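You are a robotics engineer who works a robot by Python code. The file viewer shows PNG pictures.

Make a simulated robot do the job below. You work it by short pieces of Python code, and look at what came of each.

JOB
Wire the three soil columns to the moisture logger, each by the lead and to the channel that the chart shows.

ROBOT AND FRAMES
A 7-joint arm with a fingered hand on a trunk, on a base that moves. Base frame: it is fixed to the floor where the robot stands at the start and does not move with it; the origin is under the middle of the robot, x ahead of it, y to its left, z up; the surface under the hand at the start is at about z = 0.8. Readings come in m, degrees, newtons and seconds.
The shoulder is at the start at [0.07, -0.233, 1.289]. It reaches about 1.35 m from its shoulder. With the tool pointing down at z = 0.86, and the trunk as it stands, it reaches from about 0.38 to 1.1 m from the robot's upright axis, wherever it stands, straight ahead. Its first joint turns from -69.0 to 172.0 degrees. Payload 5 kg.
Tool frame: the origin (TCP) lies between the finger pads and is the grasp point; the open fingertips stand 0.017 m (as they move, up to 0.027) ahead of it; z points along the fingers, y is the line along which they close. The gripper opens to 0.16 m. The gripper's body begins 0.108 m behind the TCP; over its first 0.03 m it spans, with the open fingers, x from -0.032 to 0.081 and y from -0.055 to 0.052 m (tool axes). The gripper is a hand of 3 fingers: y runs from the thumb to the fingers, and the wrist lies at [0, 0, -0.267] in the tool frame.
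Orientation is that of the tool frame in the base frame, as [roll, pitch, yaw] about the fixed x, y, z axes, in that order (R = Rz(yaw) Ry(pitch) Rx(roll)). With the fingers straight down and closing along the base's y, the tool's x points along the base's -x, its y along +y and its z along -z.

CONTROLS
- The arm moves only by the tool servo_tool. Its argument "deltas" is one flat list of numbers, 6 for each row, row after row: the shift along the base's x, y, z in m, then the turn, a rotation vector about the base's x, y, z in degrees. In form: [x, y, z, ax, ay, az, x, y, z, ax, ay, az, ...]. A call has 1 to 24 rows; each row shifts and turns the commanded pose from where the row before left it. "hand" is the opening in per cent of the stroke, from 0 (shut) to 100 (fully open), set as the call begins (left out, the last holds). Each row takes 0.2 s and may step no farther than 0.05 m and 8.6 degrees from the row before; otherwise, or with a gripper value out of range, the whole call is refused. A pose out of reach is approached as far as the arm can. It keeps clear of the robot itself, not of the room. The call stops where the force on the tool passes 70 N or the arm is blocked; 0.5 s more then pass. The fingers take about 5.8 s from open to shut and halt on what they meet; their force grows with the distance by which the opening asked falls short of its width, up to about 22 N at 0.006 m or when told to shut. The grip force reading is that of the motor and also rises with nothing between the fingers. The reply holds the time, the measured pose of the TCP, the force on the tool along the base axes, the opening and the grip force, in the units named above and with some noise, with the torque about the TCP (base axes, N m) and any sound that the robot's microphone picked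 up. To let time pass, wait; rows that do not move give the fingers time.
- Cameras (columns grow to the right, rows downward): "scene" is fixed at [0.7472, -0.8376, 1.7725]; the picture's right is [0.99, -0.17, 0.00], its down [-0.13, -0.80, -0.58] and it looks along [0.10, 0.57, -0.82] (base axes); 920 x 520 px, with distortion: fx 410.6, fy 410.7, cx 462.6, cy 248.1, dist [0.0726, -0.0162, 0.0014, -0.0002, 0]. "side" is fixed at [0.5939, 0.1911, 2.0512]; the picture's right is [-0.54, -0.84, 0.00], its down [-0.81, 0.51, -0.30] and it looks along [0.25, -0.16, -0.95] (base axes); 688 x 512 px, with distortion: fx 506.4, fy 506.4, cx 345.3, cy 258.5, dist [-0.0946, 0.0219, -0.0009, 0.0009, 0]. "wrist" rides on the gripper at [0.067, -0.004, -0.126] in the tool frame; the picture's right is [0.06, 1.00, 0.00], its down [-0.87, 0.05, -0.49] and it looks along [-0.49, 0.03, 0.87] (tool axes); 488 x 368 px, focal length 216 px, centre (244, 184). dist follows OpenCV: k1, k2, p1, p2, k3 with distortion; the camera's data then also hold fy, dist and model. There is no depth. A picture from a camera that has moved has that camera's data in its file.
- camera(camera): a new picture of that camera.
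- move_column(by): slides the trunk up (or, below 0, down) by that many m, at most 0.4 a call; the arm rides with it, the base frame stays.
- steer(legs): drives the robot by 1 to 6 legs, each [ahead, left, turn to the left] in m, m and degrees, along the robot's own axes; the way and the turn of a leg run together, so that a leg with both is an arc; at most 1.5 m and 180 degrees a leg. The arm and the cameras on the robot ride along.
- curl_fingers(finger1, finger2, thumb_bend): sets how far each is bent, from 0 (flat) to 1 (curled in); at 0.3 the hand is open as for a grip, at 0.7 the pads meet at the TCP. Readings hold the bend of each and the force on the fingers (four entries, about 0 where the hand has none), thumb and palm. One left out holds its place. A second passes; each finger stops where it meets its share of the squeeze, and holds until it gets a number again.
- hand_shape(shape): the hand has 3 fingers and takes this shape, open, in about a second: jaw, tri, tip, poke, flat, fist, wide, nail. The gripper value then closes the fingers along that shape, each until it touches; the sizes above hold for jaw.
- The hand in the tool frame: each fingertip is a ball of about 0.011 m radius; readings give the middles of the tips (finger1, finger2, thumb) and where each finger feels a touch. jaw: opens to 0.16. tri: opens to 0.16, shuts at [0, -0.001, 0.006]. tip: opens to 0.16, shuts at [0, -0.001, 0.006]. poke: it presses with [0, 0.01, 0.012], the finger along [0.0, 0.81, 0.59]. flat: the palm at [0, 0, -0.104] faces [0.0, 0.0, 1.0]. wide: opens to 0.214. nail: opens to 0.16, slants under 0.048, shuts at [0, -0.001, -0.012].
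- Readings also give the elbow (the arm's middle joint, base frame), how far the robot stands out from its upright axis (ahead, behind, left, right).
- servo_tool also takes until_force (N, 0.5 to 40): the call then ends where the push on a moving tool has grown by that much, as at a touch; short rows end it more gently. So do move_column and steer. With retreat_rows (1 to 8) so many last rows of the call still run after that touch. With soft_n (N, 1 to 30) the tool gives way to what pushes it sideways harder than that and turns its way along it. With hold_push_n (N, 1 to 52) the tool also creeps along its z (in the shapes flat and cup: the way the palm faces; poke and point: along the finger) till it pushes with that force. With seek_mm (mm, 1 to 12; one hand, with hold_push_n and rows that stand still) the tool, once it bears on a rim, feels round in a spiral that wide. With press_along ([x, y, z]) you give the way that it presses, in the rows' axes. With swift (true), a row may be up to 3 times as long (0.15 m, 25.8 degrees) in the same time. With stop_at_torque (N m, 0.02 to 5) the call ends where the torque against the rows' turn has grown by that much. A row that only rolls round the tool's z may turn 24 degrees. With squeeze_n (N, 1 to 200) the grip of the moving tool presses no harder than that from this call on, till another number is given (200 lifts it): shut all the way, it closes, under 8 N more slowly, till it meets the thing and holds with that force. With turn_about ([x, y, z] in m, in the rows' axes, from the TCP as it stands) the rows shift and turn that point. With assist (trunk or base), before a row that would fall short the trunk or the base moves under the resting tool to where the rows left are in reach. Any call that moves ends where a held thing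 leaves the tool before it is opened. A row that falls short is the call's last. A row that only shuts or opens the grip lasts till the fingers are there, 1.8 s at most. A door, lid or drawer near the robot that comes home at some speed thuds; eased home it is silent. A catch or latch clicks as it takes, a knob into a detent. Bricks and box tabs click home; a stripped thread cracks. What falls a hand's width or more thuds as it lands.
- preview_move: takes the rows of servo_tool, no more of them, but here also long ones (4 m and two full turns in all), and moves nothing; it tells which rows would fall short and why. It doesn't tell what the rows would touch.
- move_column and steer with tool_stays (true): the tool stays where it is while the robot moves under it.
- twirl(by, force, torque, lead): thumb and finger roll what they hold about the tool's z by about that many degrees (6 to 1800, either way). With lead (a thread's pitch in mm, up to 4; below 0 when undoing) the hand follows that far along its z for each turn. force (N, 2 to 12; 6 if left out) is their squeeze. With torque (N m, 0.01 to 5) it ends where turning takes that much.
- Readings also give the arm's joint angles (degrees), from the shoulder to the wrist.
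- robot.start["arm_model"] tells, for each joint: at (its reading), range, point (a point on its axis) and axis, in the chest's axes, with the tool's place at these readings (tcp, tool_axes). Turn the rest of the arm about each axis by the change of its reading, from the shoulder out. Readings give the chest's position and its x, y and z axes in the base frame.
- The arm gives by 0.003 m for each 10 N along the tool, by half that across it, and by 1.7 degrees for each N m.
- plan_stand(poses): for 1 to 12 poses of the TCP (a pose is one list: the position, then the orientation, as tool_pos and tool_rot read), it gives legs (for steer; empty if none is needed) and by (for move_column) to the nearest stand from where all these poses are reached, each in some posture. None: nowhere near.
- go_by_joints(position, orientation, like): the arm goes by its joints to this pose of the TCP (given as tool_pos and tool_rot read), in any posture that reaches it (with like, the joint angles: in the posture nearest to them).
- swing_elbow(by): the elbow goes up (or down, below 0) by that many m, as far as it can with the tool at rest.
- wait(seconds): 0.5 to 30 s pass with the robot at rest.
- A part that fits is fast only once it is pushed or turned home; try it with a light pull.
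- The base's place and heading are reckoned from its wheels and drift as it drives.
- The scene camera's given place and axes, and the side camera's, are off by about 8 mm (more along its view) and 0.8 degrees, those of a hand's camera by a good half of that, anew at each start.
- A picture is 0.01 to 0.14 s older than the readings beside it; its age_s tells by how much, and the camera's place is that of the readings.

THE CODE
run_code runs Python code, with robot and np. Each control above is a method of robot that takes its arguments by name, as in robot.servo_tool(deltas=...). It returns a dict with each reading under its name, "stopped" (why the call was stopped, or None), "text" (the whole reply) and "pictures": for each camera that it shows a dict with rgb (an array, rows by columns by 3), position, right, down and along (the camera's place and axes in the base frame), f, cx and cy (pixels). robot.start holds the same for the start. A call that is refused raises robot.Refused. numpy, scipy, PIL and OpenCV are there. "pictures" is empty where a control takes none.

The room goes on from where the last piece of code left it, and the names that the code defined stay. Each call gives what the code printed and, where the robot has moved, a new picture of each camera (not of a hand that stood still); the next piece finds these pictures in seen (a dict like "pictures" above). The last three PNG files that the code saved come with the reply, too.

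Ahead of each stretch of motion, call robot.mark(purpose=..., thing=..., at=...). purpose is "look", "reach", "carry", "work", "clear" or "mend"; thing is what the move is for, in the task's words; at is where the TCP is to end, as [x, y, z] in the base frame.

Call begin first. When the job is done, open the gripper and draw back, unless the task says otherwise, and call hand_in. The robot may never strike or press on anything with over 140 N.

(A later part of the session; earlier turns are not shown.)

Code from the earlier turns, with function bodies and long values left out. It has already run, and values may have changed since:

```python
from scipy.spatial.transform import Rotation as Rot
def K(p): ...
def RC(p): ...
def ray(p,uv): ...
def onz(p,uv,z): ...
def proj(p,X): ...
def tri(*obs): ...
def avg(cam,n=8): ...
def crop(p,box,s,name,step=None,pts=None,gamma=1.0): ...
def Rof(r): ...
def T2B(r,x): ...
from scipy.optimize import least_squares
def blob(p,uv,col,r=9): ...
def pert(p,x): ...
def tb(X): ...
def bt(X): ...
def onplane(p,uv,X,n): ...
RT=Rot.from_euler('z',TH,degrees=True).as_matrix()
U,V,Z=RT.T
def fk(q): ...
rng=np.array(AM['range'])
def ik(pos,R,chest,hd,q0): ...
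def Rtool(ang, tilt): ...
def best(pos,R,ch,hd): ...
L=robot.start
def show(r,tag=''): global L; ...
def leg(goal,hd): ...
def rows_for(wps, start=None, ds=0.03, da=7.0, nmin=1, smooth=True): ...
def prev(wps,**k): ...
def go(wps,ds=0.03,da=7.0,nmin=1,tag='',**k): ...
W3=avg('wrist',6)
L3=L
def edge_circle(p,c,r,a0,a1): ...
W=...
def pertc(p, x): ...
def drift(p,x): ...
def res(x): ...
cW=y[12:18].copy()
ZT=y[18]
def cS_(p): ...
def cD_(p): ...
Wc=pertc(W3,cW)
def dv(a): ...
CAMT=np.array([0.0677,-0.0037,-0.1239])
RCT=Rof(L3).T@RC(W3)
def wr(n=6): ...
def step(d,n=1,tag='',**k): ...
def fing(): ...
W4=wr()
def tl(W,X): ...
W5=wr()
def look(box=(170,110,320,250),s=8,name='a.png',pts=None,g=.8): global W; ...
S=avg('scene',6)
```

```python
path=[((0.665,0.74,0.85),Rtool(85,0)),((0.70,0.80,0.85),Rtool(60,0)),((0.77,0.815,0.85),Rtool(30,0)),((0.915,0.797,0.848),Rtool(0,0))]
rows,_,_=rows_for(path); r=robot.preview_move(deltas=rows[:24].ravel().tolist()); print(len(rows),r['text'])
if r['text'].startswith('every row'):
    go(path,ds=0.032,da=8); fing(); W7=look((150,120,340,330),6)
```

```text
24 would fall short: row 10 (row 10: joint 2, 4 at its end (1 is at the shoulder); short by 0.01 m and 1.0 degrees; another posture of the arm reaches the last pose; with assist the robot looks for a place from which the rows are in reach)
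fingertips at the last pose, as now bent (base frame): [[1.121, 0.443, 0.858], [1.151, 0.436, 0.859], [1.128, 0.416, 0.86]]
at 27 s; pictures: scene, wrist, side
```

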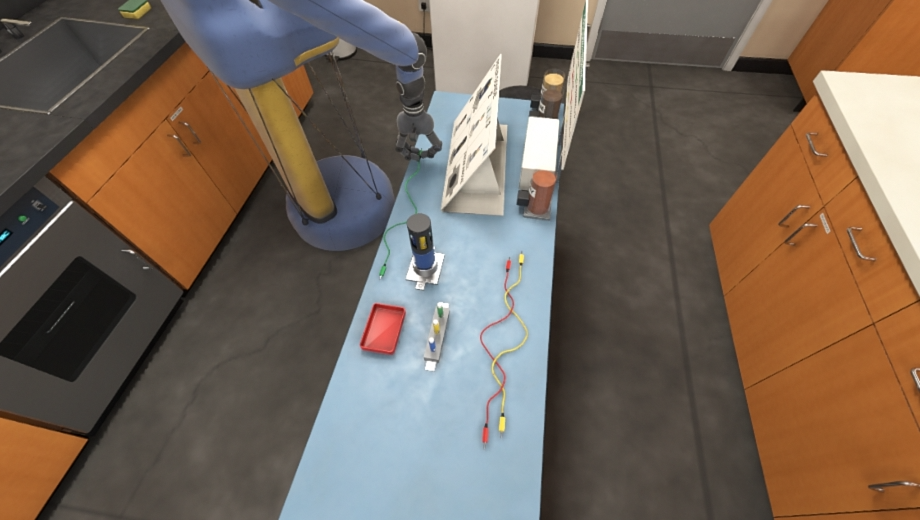

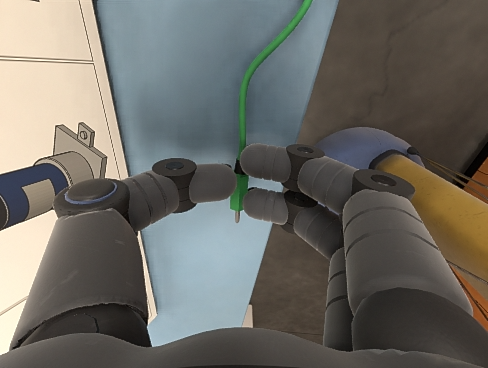

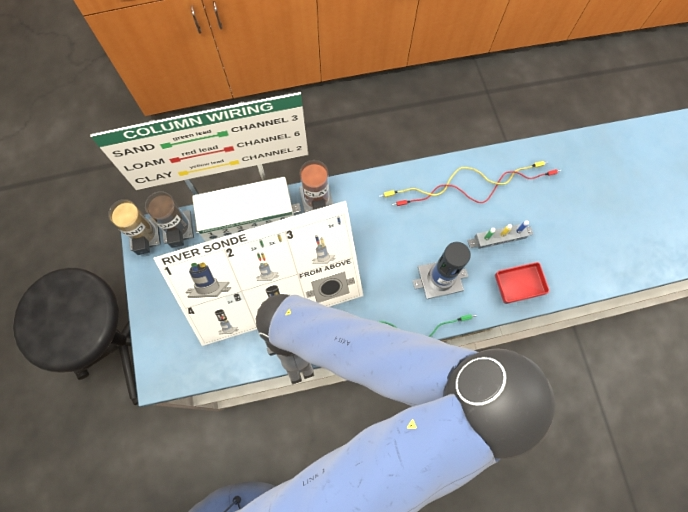

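```python
def Rt(ang,tilt=0,roll=0):
    # roll>0: the wrist leans to the left of the pin's way
    return Rot.from_rotvec(bt(dv(ang))*np.radians(-roll)).as_matrix()@Rtool(ang,tilt)
qn=np.array(L['joint angles']); print(tb(L['elbow']),L['chest position'])
def best(pos,R,ch,hd,q0=np.array([40,128,-70,110,-55,0,30.])):
    Rc=Rot.from_euler('z',hd,degrees=True).as_matrix(); p=Rc.T@(pos-ch); Rr=Rc.T@R
    def f(q):
        a,b,_=fk(q); m=np.minimum(q-rng[:,0],rng[:,1]-q)
        return np.r_[(a-p)*100,Rot.from_matrix(b@Rr.T).as_rotvec()*30,np.maximum(0,20-m)*0.01,(q-q0)*0.001]
    s=least_squares(f,q0,max_nfev=60); q=s.x
    return q,np.minimum(q-rng[:,0],rng[:,1]-q).min(),tb(fk(q)[2]@Rc.T+ch)
poses={'redA':((1.0,.10,.80),Rt(90)),'corner':((.69,.80,.85),Rt(60)),'sand':((.97,.795,.84),Rt(0)),'ch3':((.97,.53,.84),Rt(0,0,30)),'ch6':((.97,.42,.84),Rt(0,0,20)),'clay':((.97,.32,.84),Rt(0,0,-35)),'yelB':((1.0,.07,.80),Rt(-90)),'grB':((.67,.43,.80),Rt(-90)),'grhigh':((.75,.78,1.1),Rt(-45))}
for stand,hd in [((.072,.814),30.3),((.05,.90),30.3),((.05,.90),40),((.03,.85),45)]:
    ch=bt([*stand,1.288]); print(stand,hd)
    for k,(p,R) in poses.items():
        q,m,Pj=best(bt(p),R,ch,hd); print('  ',k,q.round(0),round(m),'elb',Pj[3].round(2),'j5',Pj[4].round(2))
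```

```text
[0.4631 0.2208 1.4801] [0.3542, 0.7349, 1.2893]
(0.072, 0.814) 30.3
   redA [  30.  106. -102.   59.  -25.   43.  -60.] 41 elb [0.67 0.32 1.39] j5 [0.97 0.16 1.14]
   corner [-16. 103.  -9. 140. -64.  -9.  39.] 4 elb [0.76 0.42 1.4 ] j5 [0.71 0.8  1.21]
   sand [ 113.   85. -127.  101.  -76.   -0.   67.] 8 elb [0.77 0.43 1.3 ] j5 [0.97 0.79 1.2 ]
   ch3 [-31. 116. -19. 101. -64.   3.  68.] 20 elb [0.78 0.51 1.48] j5 [0.97 0.71 1.15]
   ch6 [ 17. 109. -57.  98. -64.   0.  49.] 20 elb [0.69 0.36 1.44] j5 [0.97 0.54 1.18]
   clay [  64.  114. -108.   71.  -38.   56.   23.] 33 elb [0.58 0.25 1.37] j5 [0.94 0.2  1.14]
   yelB [  68.  105. -117.   46.  -55.   36.   92.] 29 elb [0.64 0.28 1.32] j5 [1.   0.12 1.14]
   grB [  50.  128. -103.  129.  -39.   -6.  135.] 15 elb [0.49 0.23 1.49] j5 [0.68 0.42 1.16]
   grhigh [ 14. 125. -17. 136. -64.  24. 137.] 8 elb [0.62 0.39 1.61] j5 [0.71 0.78 1.45]
(0.05, 0.9) 30.3
   redA [  34.   98. -125.   40.    1.   57.  -43.] 22 elb [0.67 0.42 1.32] j5 [0.94 0.15 1.12]
   corner [ 34. 105. -59. 138. -64.  -9.  25.] 6 elb [0.66 0.42 1.4 ] j5 [0.7  0.8  1.21]
   sand [ -9. 100. -16. 100. -64.   6.  61.] 20 elb [0.73 0.49 1.38] j5 [0.96 0.8  1.2 ]
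   ch3 [-18. 112. -31.  96. -65.   1.  58.] 19 elb [0.73 0.54 1.46] j5 [0.97 0.71 1.15]
   ch6 [ 30. 109. -71.  90. -64.   1.  39.] 20 elb [0.65 0.41 1.42] j5 [0.97 0.54 1.18]
   clay [  62.  109. -115.   56.  -33.   68.   21.] 32 elb [0.6  0.36 1.35] j5 [0.94 0.21 1.13]
   yelB [  69.   96. -156.   30.   -8.   62.  128.] -9 elb [0.66 0.41 1.28] j5 [0.95 0.14 1.11]
   grB [  41.  129. -105.  121.  -29.    2.  129.] 18 elb [0.48 0.34 1.53] j5 [0.67 0.43 1.16]
   grhigh [ 26. 128. -33. 134. -65.  24. 125.] 10 elb [0.54 0.43 1.6 ] j5 [0.71 0.79 1.45]
(0.05, 0.9) 40
   redA [  84.  107. -165.   30.  -20.   61.  -64.] -18 elb [0.67 0.44 1.27] j5 [0.96 0.17 1.11]
   corner [ 43. 117. -78. 139. -54.  -9.  21.] 5 elb [0.65 0.46 1.46] j5 [0.7  0.8  1.21]
   sand [ 41. 107. -69. 102. -62.   7.  60.] 22 elb [0.72 0.51 1.4 ] j5 [0.96 0.8  1.2 ]
   ch3 [ 17. 111. -68.  97. -64.  -1.  55.] 20 elb [0.73 0.55 1.46] j5 [0.97 0.71 1.15]
   ch6 [ 38. 117. -91.  91. -54.   6.  40.] 30 elb [0.66 0.47 1.47] j5 [0.96 0.55 1.18]
   clay [  74.  117. -129.   50.  -38.   72.   14.] 18 elb [0.61 0.39 1.33] j5 [0.95 0.22 1.13]
   yelB [ 102.  107. -189.   18.   -7.   69.  126.] -42 elb [0.66 0.44 1.22] j5 [0.95 0.14 1.1 ]
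   grB [  27.  130. -119.  119.   -4.    5.  132.] 17 elb [0.59 0.47 1.58] j5 [0.66 0.44 1.16]
   grhigh [ 43. 135. -50. 135. -68.  23. 121.] 9 elb [0.52 0.43 1.58] j5 [0.71 0.79 1.45]
(0.03, 0.85) 45
   redA [  83.  111. -158.   32.  -29.   58.  -70.] -11 elb [0.66 0.42 1.28] j5 [0.97 0.18 1.12]
   corner [ 45. 118. -80. 138. -54.  -8.  24.] 6 elb [0.66 0.46 1.46] j5 [0.7  0.8  1.21]
   sand [ 41. 108. -71. 100. -60.   9.  62.] 24 elb [0.72 0.51 1.4 ] j5 [0.96 0.8  1.2 ]
   ch3 [ 20. 112. -73.  95. -64.   1.  57.] 20 elb [0.73 0.54 1.46] j5 [0.97 0.71 1.15]
   ch6 [ 40. 118. -94.  90. -54.   7.  43.] 29 elb [0.67 0.46 1.47] j5 [0.96 0.55 1.18]
   clay [  76.  121. -128.   52.  -42.   69.   13.] 19 elb [0.6  0.37 1.33] j5 [0.95 0.22 1.13]
   yelB [  93.  110. -176.   23.  -17.   65.  120.] -29 elb [0.66 0.42 1.25] j5 [0.96 0.14 1.11]
   grB [  26.  129. -121.  121.   -2.    4.  136.] 18 elb [0.61 0.48 1.58] j5 [0.66 0.43 1.16]
   grhigh [ 43. 135. -52. 133. -68.  23. 123.] 11 elb [0.54 0.42 1.58] j5 [0.71 0.79 1.45]
at 27 s; pictures: none, as the robot has not moved
```

```python
def pv(path,ds=0.045,da=8.5):
    p0,R0=np.array(L['tool_pos']),Rof(L); rows=[]
    for p,R in path:
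        R=R0 if R is None else R
        rows+=list(bt(p)-p0)+list(Rot.from_matrix(R@R0.T).as_rotvec(degrees=True)); p0,R0=bt(p),R
    t=robot.preview_move(deltas=[float(a) for a in rows])['text']; print(t.split('\n')[0]); return t.startswith('every')
def lean(R,du,dv_=0): return Rot.from_rotvec(np.radians(du)*V-np.radians(dv_)*U).as_matrix()@R
for l in (6,10,15):
    path=[((0.665,0.72,0.855),lean(Rt(88),l)),((0.70,0.785,0.855),lean(Rt(65),l)),((0.77,0.81,0.855),lean(Rt(35),l/2)),((0.915,0.797,0.848),Rt(0))]
    pv(path)
```

```text
every row is in reach
every row is in reach
every row is in reach
at 27 s; pictures: scene, wrist, side
```

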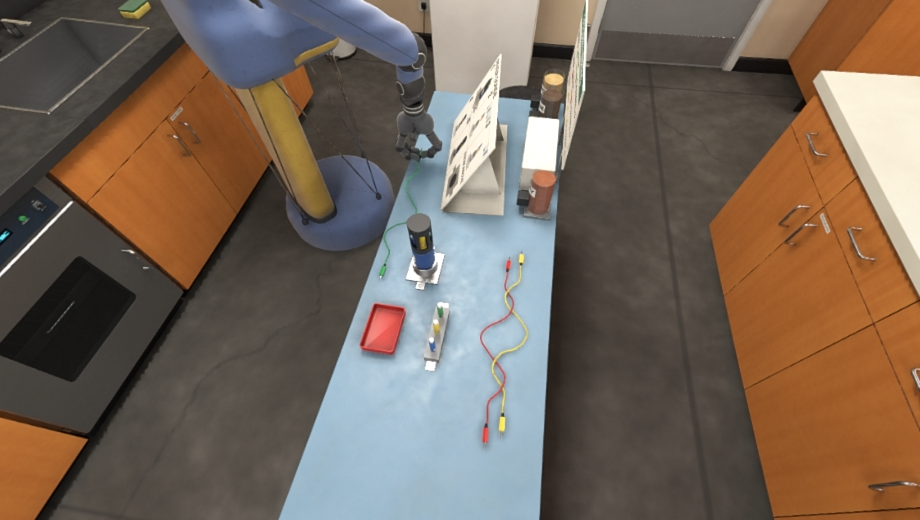

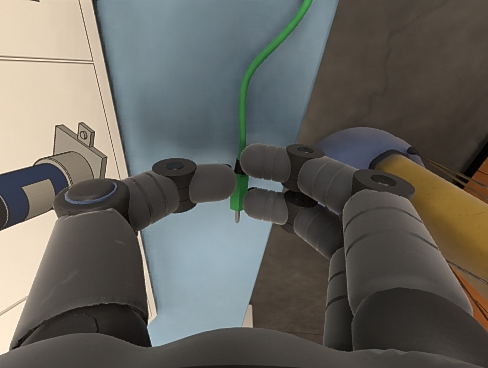

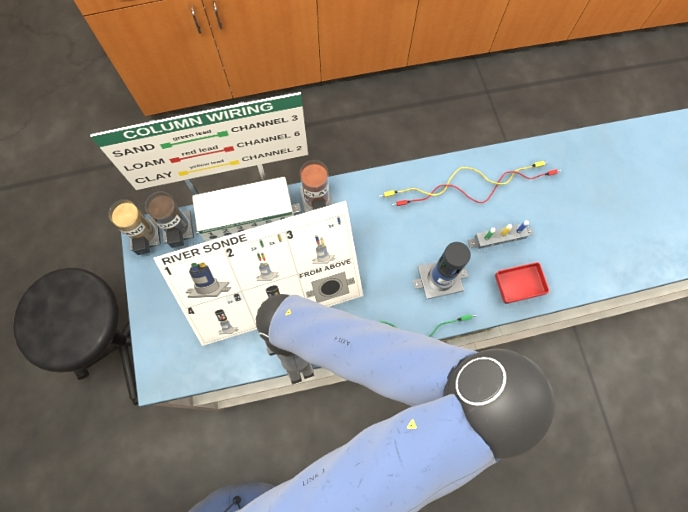

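```python
l=9
path=[((0.665,0.72,0.855),lean(Rt(88),l)),((0.70,0.785,0.855),lean(Rt(65),l)),((0.77,0.81,0.855),lean(Rt(35),l/2)),((0.90,0.799,0.848),Rt(0))]
go(path,ds=0.033,da=8); fing(); print(tb(L['elbow'])); W7=look((150,120,340,330),6)
```

```text
t 31.8 tcp [0.899  0.7982 0.8469] rot [-179.8, 0.2, 160.2] F [0.7 0.1 0.1] T [ 0.   -0.01  0.01] gap 0.0016 gf 7.9 stop None
   > touch: [[0.0105, -0.0002, -0.0044], [-0.0178, 0.0027, -0.0046], [0.0009, -0.0067, -0.0051]]
   > joints allow a turn about the tool's z of: [90.0, -240.0]
tips [[0.015, 0.0069, -0.0112], [-0.015, 0.011, -0.0125], [-0.0004, -0.0166, -0.0123]] ff [2.6, 2.8, 0.0, 0.0, 7.2, 0.1] j [54.8, 88.5, -63.9, 114.0, -82.2, -5.1, 74.9]
[0.7606 0.4019 1.2776]
camtcp [0.8998 0.7977 0.8502]
at 32 s; pictures: scene, wrist, side, a.png
```

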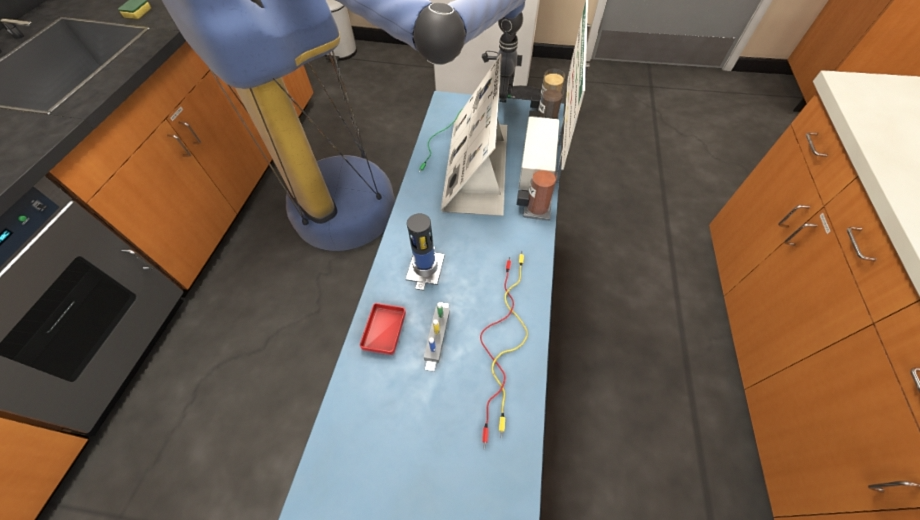

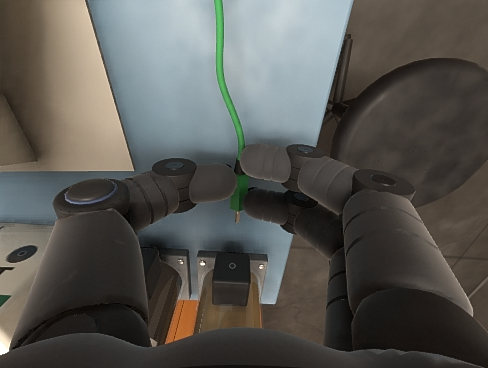

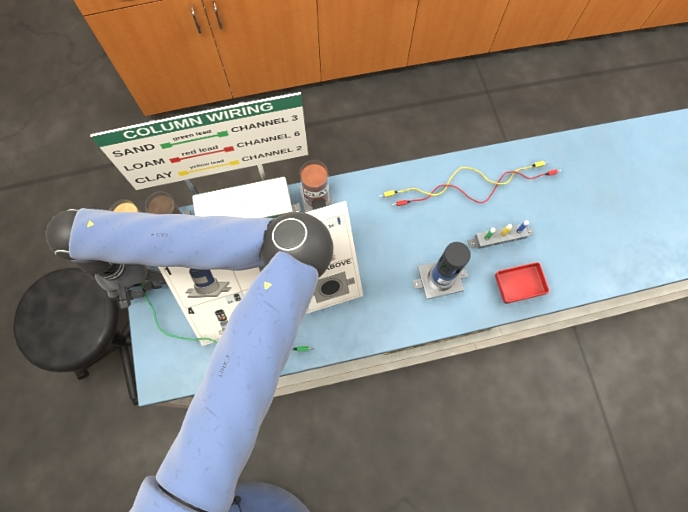

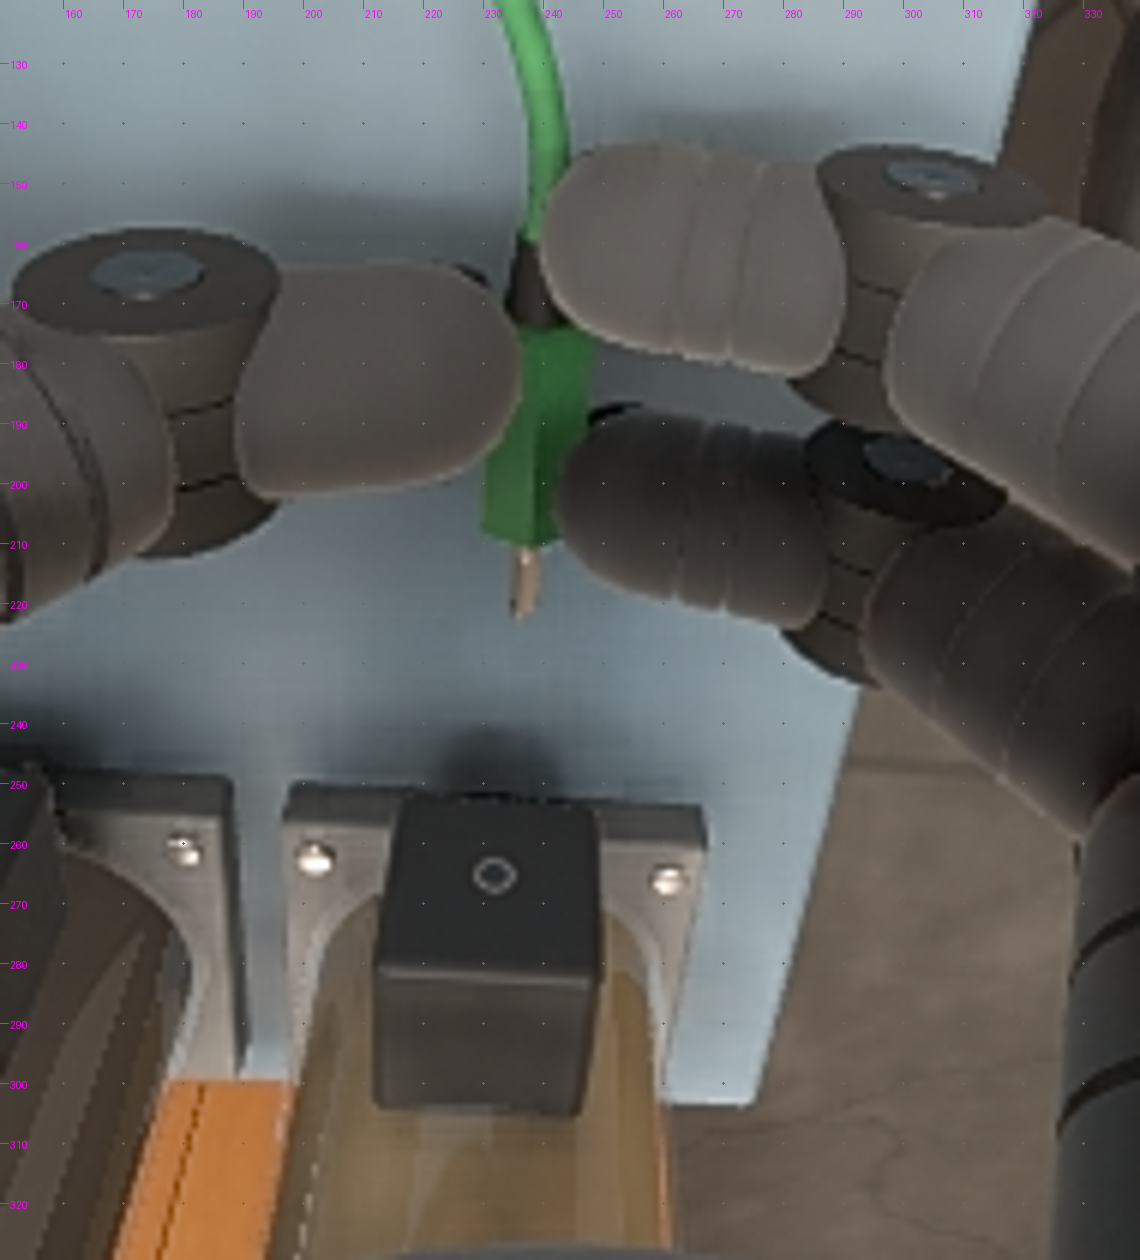

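```python
def ontool(W,uv,ax,val):
    o,v=ray(W,uv); o=tl(W,o); v=v@W['R']; return o+v*(val-o[ax])/v[ax]
print('tip',ontool(W7,(236.5,222.2),2,-0.005),'tail',ontool(W7,(238.6,159),2,-0.005))
s7=tb(onplane(W7,(231.8,265.3),bt([1.0,0,0]),U)); print(s7)
print('ch1',tb(onplane(W7,(21.5,253.5),bt([1.0,0,0]),U)))
def gocam(p,R,**k):
    # go so that the camera-derived TCP ends at p (bench axes)
    off=tb(L['tool_pos'])-tb(W['tcp']); return go([(np.array(p)+off,R)],**k)
gocam([0.948,s7[1]+0.0025,s7[2]-0.005],Rt(0),ds=0.015); fing(); W8=look((190,190,280,300),12)
```

```text
tip [-0.0381 -0.0024 -0.005 ] tail [ 0.0127 -0.0038 -0.005 ]
[1.     0.7945 0.8432]
ch1 [1.     0.6043 0.844 ]
 t 33.2 tcp [0.947  0.7977 0.8359] rot [179.8, -0.2, 159.5] F [-1.   0.6 -0.1] T [ 0.02 -0.    0.  ] gap 0.0016 gf 8.1 stop None
   > touch: [[0.0106, 0.0006, -0.0051], [-0.0173, 0.0034, -0.0046], [0.0007, -0.0064, -0.0053]]
   > joints allow a turn about the tool's z of: [100.0, -240.0]
tips [[0.015, 0.0069, -0.0112], [-0.015, 0.011, -0.0125], [-0.0004, -0.0166, -0.0123]] ff [2.6, 2.9, 0.0, 0.0, 7.3, 0.1] j [54.5, 86.7, -63.5, 106.4, -81.7, -4.5, 69.4]
camtcp [0.9483 0.796  0.8384]
at 34 s; pictures: scene, wrist, side, a.png
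```

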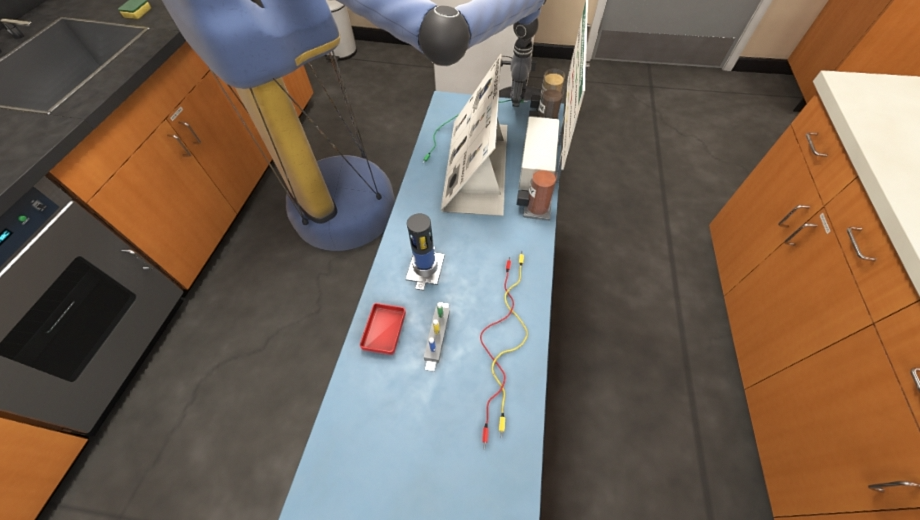

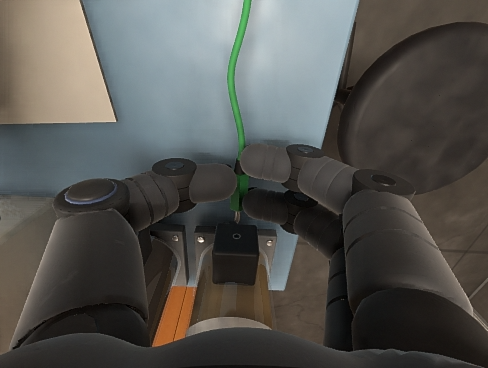

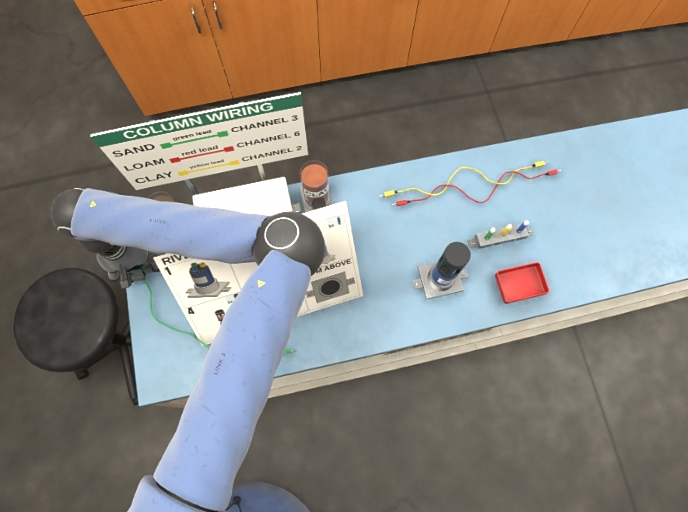

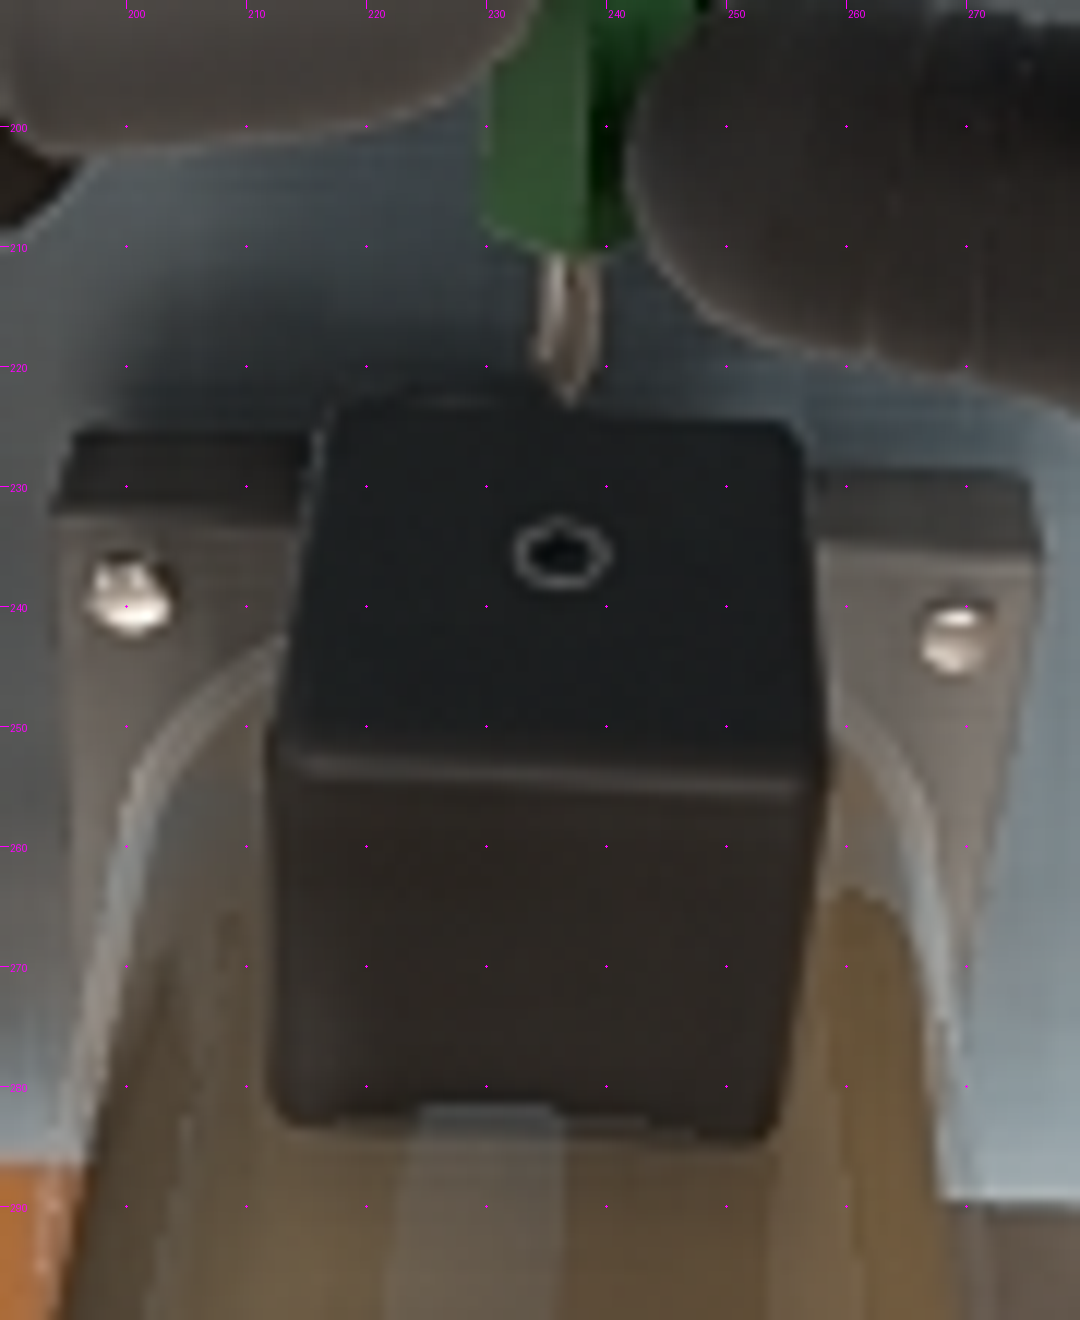

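```python
for a,b in [((231.8,265.3),(236.2,235.6)),((202,262.5),(200.3,238.8)),((260.7,266),(269,242.4)),((275.5,303.7),(268,289.6))]:
    X,e=tri((W7,a),(W8,b)); print(tb(X),e)
print(tb(onplane(W8,(236.2,235.6),bt([1.0,0,0]),U)))
tipT=ontool(W8,(236.5,222.5),2,-0.005); print(tipT,tb(W8['tcp']+W8['R']@tipT)); print(RT.T@W8['R'])
```

```text
[0.9989 0.7942 0.8441] [0.0004, 0.0004]
[1.0298 0.7612 0.8174] [0.0004, 0.0004]
[1.0341 0.8272 0.8136] [0.0003, 0.0003]
[0.9809 0.8188 0.8952] [0.009, 0.009]
[1.     0.7939 0.8429]
[-0.0384 -0.0024 -0.005 ] [0.9867 0.7934 0.8433]
[[-1.0001  0.0023 -0.0019]
 [ 0.0022  0.9999  0.0062]
 [ 0.002   0.0062 -1.    ]]
at 34 s; pictures: none, as the robot has not moved
```

```python
robot.mark(purpose='work',thing='green plug into the sand column socket',at=bt([0.976,0.798,0.836]).tolist())
show(robot.servo_tool(deltas=(list(bt([0.005,0.0003,0.0001]))+[0,0,-0.7])*2+(list(bt([0.002,0,0]))+[0,0,0])*5,until_force=3,turn_about=(W8['R']@tipT).tolist()))
fing(); W9=look((190,150,280,260),12)
```

```text
t 35.7 tcp [0.9628 0.7987 0.8354] rot [179.7, -0.1, 158.5] F [ 0.8 -0.5  0.6] T [-0.01  0.01  0.01] gap 0.0017 gf 8.1 stop stopped in row 7: the force on the tool changed by as much as was asked; the commanded pose now lies on the row's line, as far along as the tool got
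   > touch: [[0.0117, 0.0002, -0.0042], [-0.0145, 0.0026, -0.0052], [0.0013, -0.0071, -0.0052]]
   > joints allow a turn about the tool's z of: [100.0, -240.0]
   > stopped in row 7: the force on the tool changed by as much as was asked; the commanded pose now lies on the row's line, as far along as the tool got
tips [[0.015, 0.0069, -0.0112], [-0.015, 0.011, -0.0125], [-0.0004, -0.0166, -0.0123]] ff [2.1, 4.1, 0.0, 0.0, 8.0, 0.0] j [54.8, 85.8, -63.0, 104.0, -82.4, -4.5, 68.9]
camtcp [0.9651 0.797  0.8391]
at 36 s; pictures: scene, wrist, side, a.png
```

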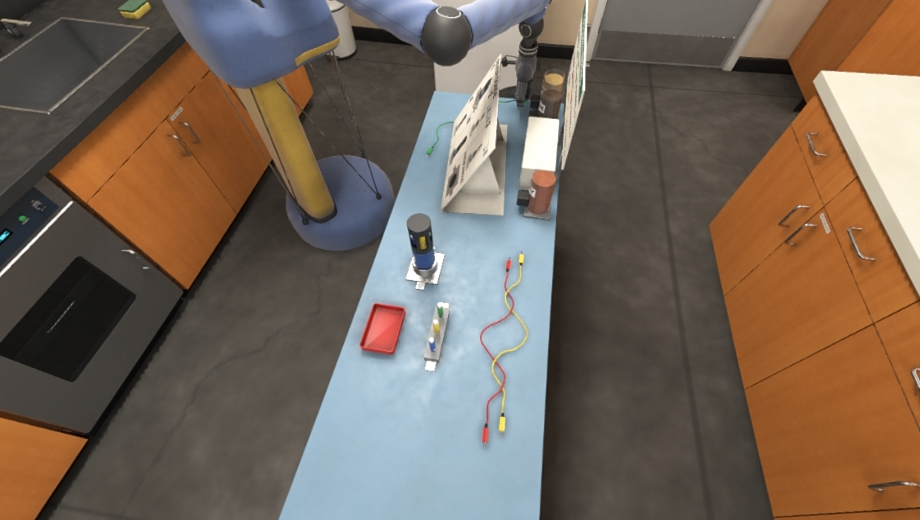

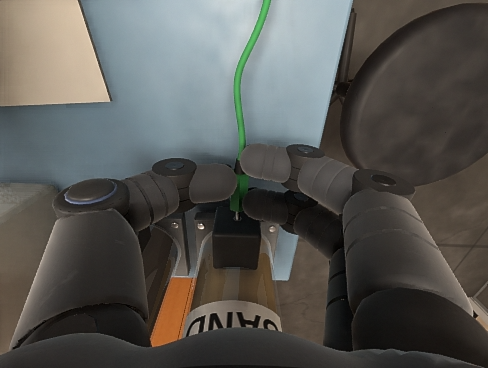

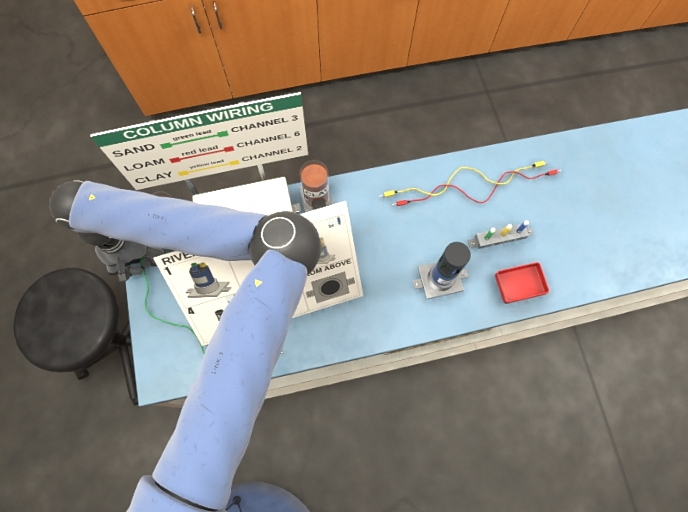

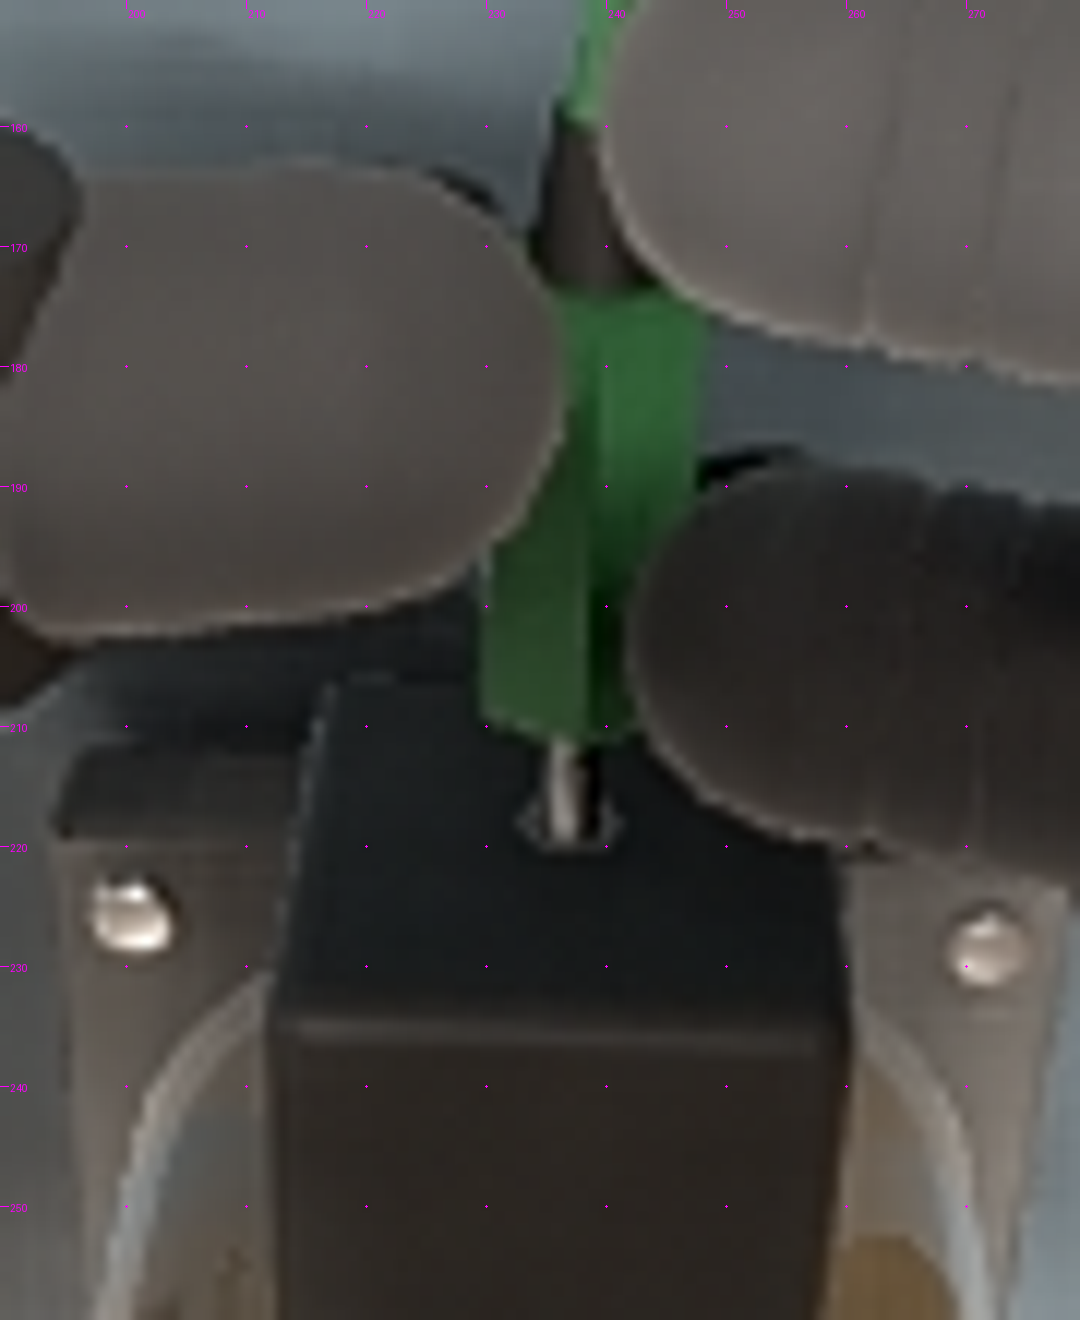

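```python
step([0.015,0,0],10,until_force=11); fing(); W10=look((190,150,280,260),12,g=.6)
```

```text
t 38.4 tcp [0.9724 0.7983 0.8365] rot [179.8, -0.1, 158.5] F [-1.4 -0.2  0.5] T [-0.   -0.02  0.08] gap 0.0017 gf 8.1 stop stopped in row 10: the force on the tool changed by as much as was asked; the commanded pose now lies on the row's line, as far along as the tool got
   > touch: [[0.0106, -0.0003, -0.0038], [-0.0176, 0.0072, -0.0088], [0.0036, -0.0071, -0.0068]]
   > joints allow a turn about the tool's z of: [100.0, -240.0]
   > stopped in row 10: the force on the tool changed by as much as was asked; the commanded pose now lies on the row's line, as far along as the tool got
tips [[0.0154, 0.0079, -0.0105], [-0.015, 0.011, -0.0125], [-0.0004, -0.0166, -0.0123]] ff [6.9, 5.5, 0.1, 0.0, 9.2, 0.0] j [54.9, 85.2, -62.7, 102.4, -82.8, -4.5, 67.7]
camtcp [0.9729 0.7987 0.839 ]
at 38 s; pictures: scene, wrist, side, a.png
```

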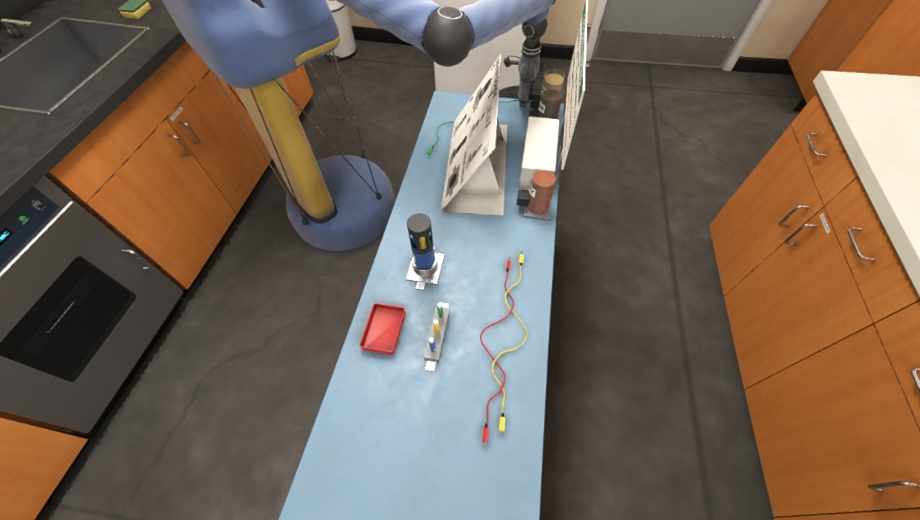

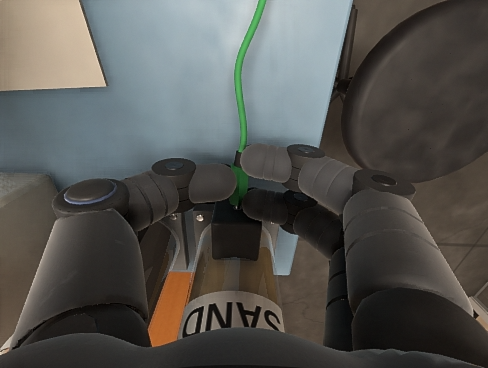

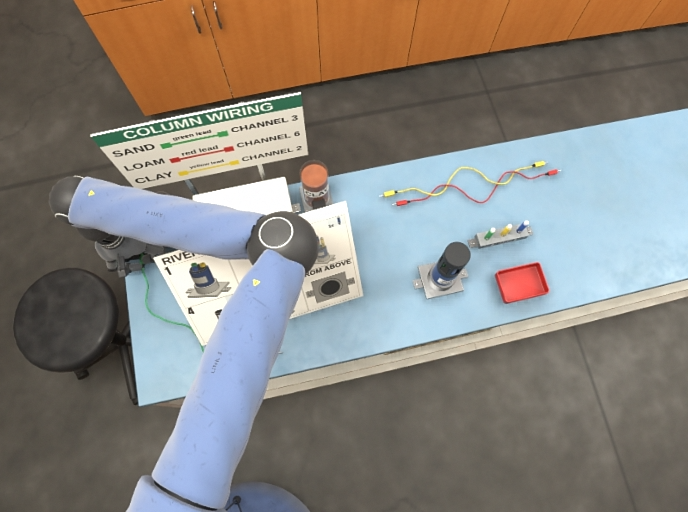

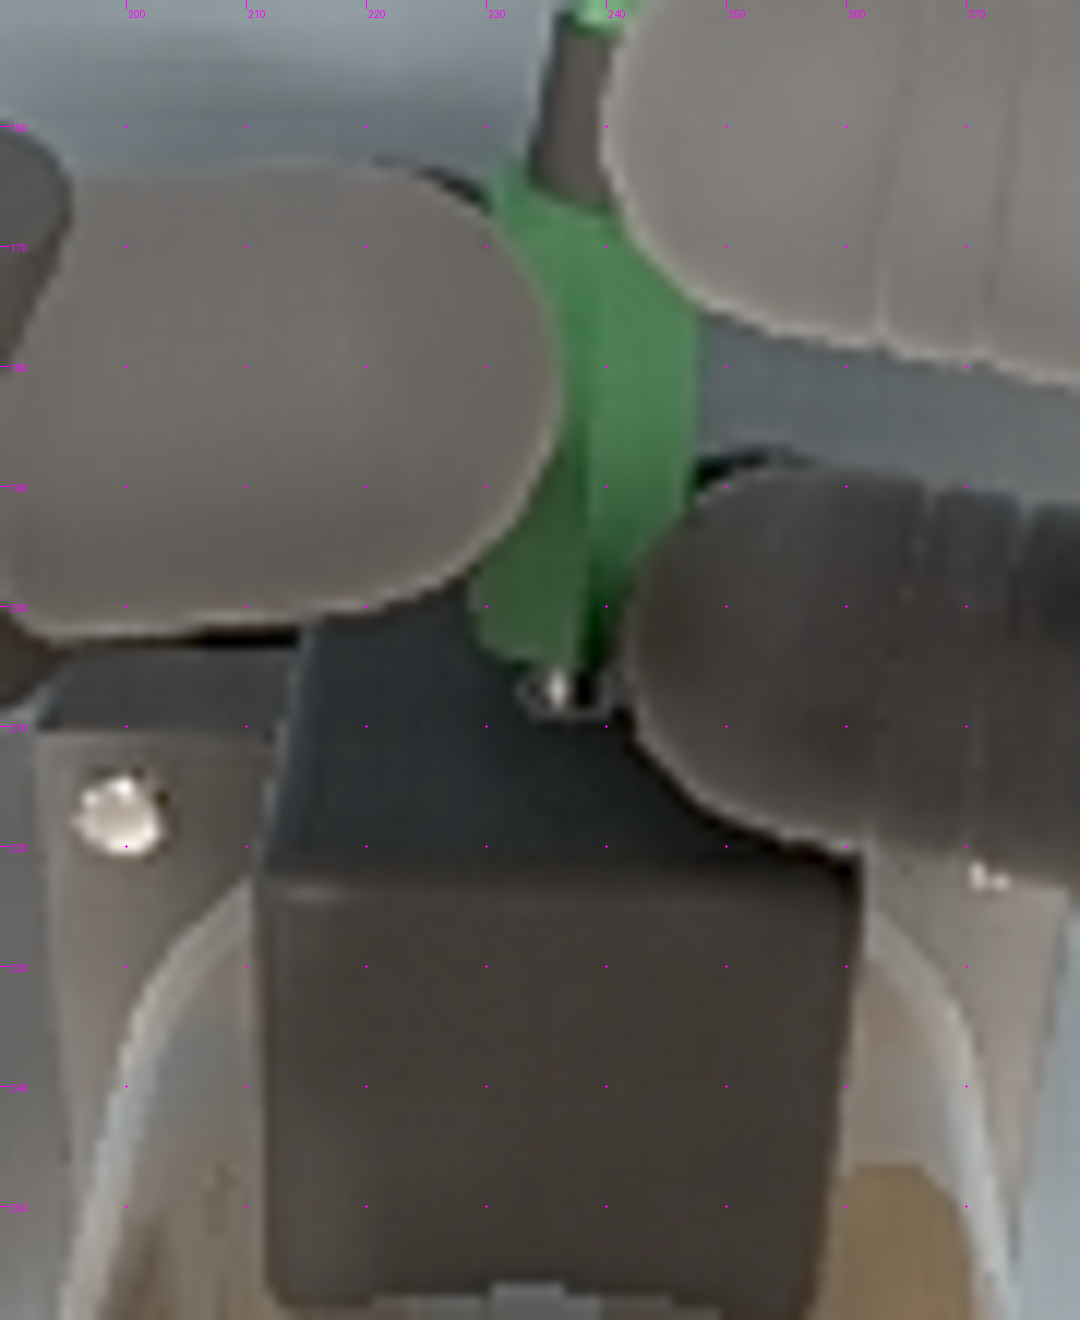

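```python
show(robot.servo_tool(deltas=[0]*6,hand=12)); fing(); W11=look((190,130,290,250),10,g=.6)
```

```text
t 39.8 tcp [0.9727 0.8002 0.8368] rot [179.7, -0.2, 158.3] F [-0.2 -0.2  0.7] T [0.   0.02 0.01] gap 0.0202 gf 0.0 stop None
   > mean force: [-1.18, 0.16, 0.25]
   > joints allow a turn about the tool's z of: [100.0, -240.0]
tips [[0.0155, 0.0198, -0.0115], [-0.0158, 0.0205, -0.0122], [-0.0001, -0.0223, -0.0126]] ff [0.0, 0.1, 0.1, 0.1, 0.1, 0.0] j [54.9, 85.2, -62.7, 102.3, -82.8, -4.5, 67.8]
camtcp [0.9741 0.7978 0.838 ]
at 40 s; pictures: scene, wrist, side, a.png
```

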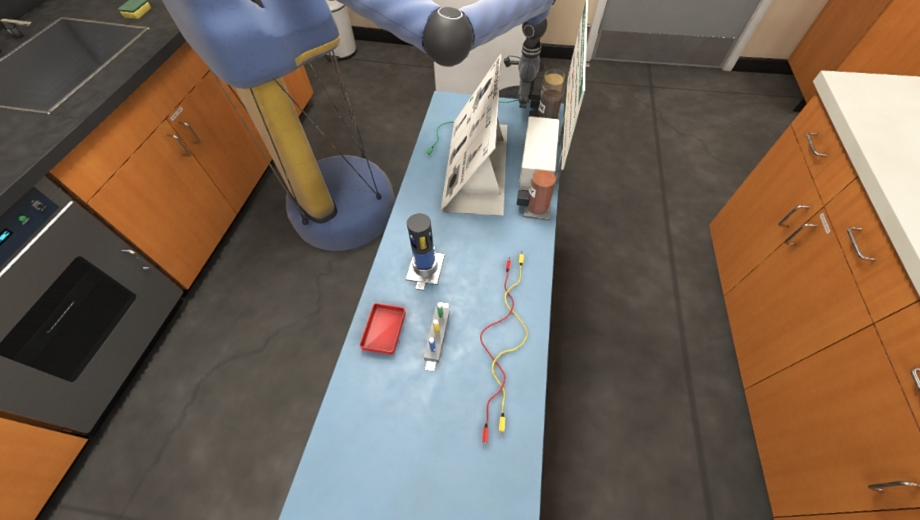

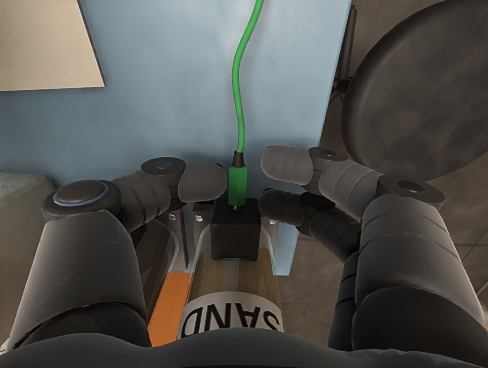

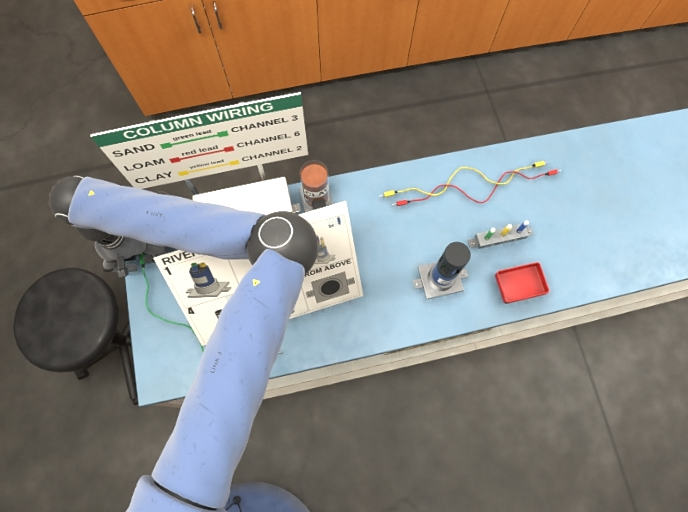

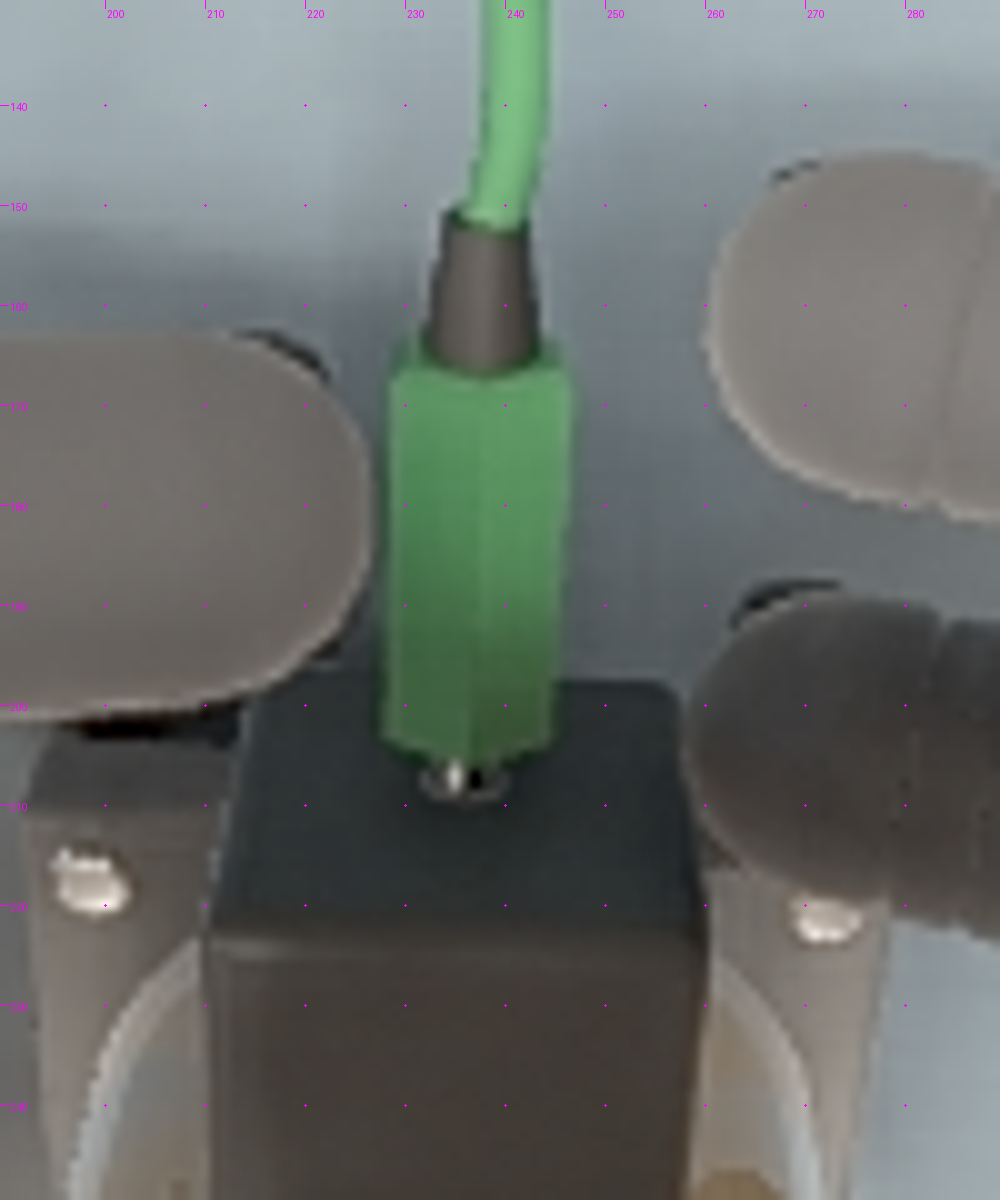

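```python
sock,e=tri((W7,(231.8,265.3)),(W8,(236.2,235.6)),(W9,(237,217.9)),(W10,(236.7,206.8)),(W11,(235.7,207)))
print(tb(sock),e); zs=sock[2]
def plugpts(W,zs,front,rear,tail):
    for n,uv,h in [('front top',front,.0065),('rear top',rear,.0065),('tail',tail,0)]:
        X=onz(W,uv,zs+h); print(n,tb(X),tl(W,X))
plugpts(W11,zs,(236.5,205.7),(237.7,168.5),(238.2,151))
```

```text
[0.9949 0.7942 0.8478] [0.0005, 0.0005, 0.0009, 0.0012, 0.0007]
front top [0.989  0.7941 0.8543] [-0.015  -0.0033 -0.0164]
rear top [0.9625 0.794  0.8543] [ 0.0115 -0.004  -0.0164]
tail [0.9541 0.7939 0.8478] [ 0.0199 -0.0044 -0.0098]
at 40 s; pictures: none, as the robot has not moved
```

```python
def wr(n=8):
    ps=[robot.camera(camera='wrist')['pictures']['wrist'] for i in range(n)]
    p=dict(ps[-1]); p['rgb']=np.mean([np.asarray(a['rgb']).astype(float) for a in ps],0); p['position']=np.mean([a['position'] for a in ps],0)
    p['sd']=np.std([a['position'] for a in ps],0)
    p['right'],p['down'],p['along']=Rot.from_matrix([RC(a) for a in ps]).mean().as_matrix().T
    R=RC(p)@RCT.T; q=pertc(p,cW); q['R']=R; q['tcp']=p['position']-R@CAMT; q['raw']=p; return q
W=W11=wr(12); print(tb(W['tcp']),W['sd'])
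d=np.array([0.9655,0.795,0.8335])-tb(W['tcp'])
show(robot.servo_tool(deltas=(list(bt(d/2))+[0,0,0.7])*2)); W12=look((190,130,290,250),10,g=.6)
```

```text
[0.9741 0.7978 0.838 ] [0. 0. 0.]
 t 40.6 tcp [0.9641 0.7979 0.8322] rot [179.7, -0.2, 159.8] F [-0.1 -0.6 -0.2] T [-0.01  0.01 -0.03] gap 0.0205 gf 0.0 stop None
   > joints allow a turn about the tool's z of: [100.0, -230.0]
camtcp [0.9651 0.7955 0.8341]
at 41 s; pictures: scene, wrist, side, a.png
```

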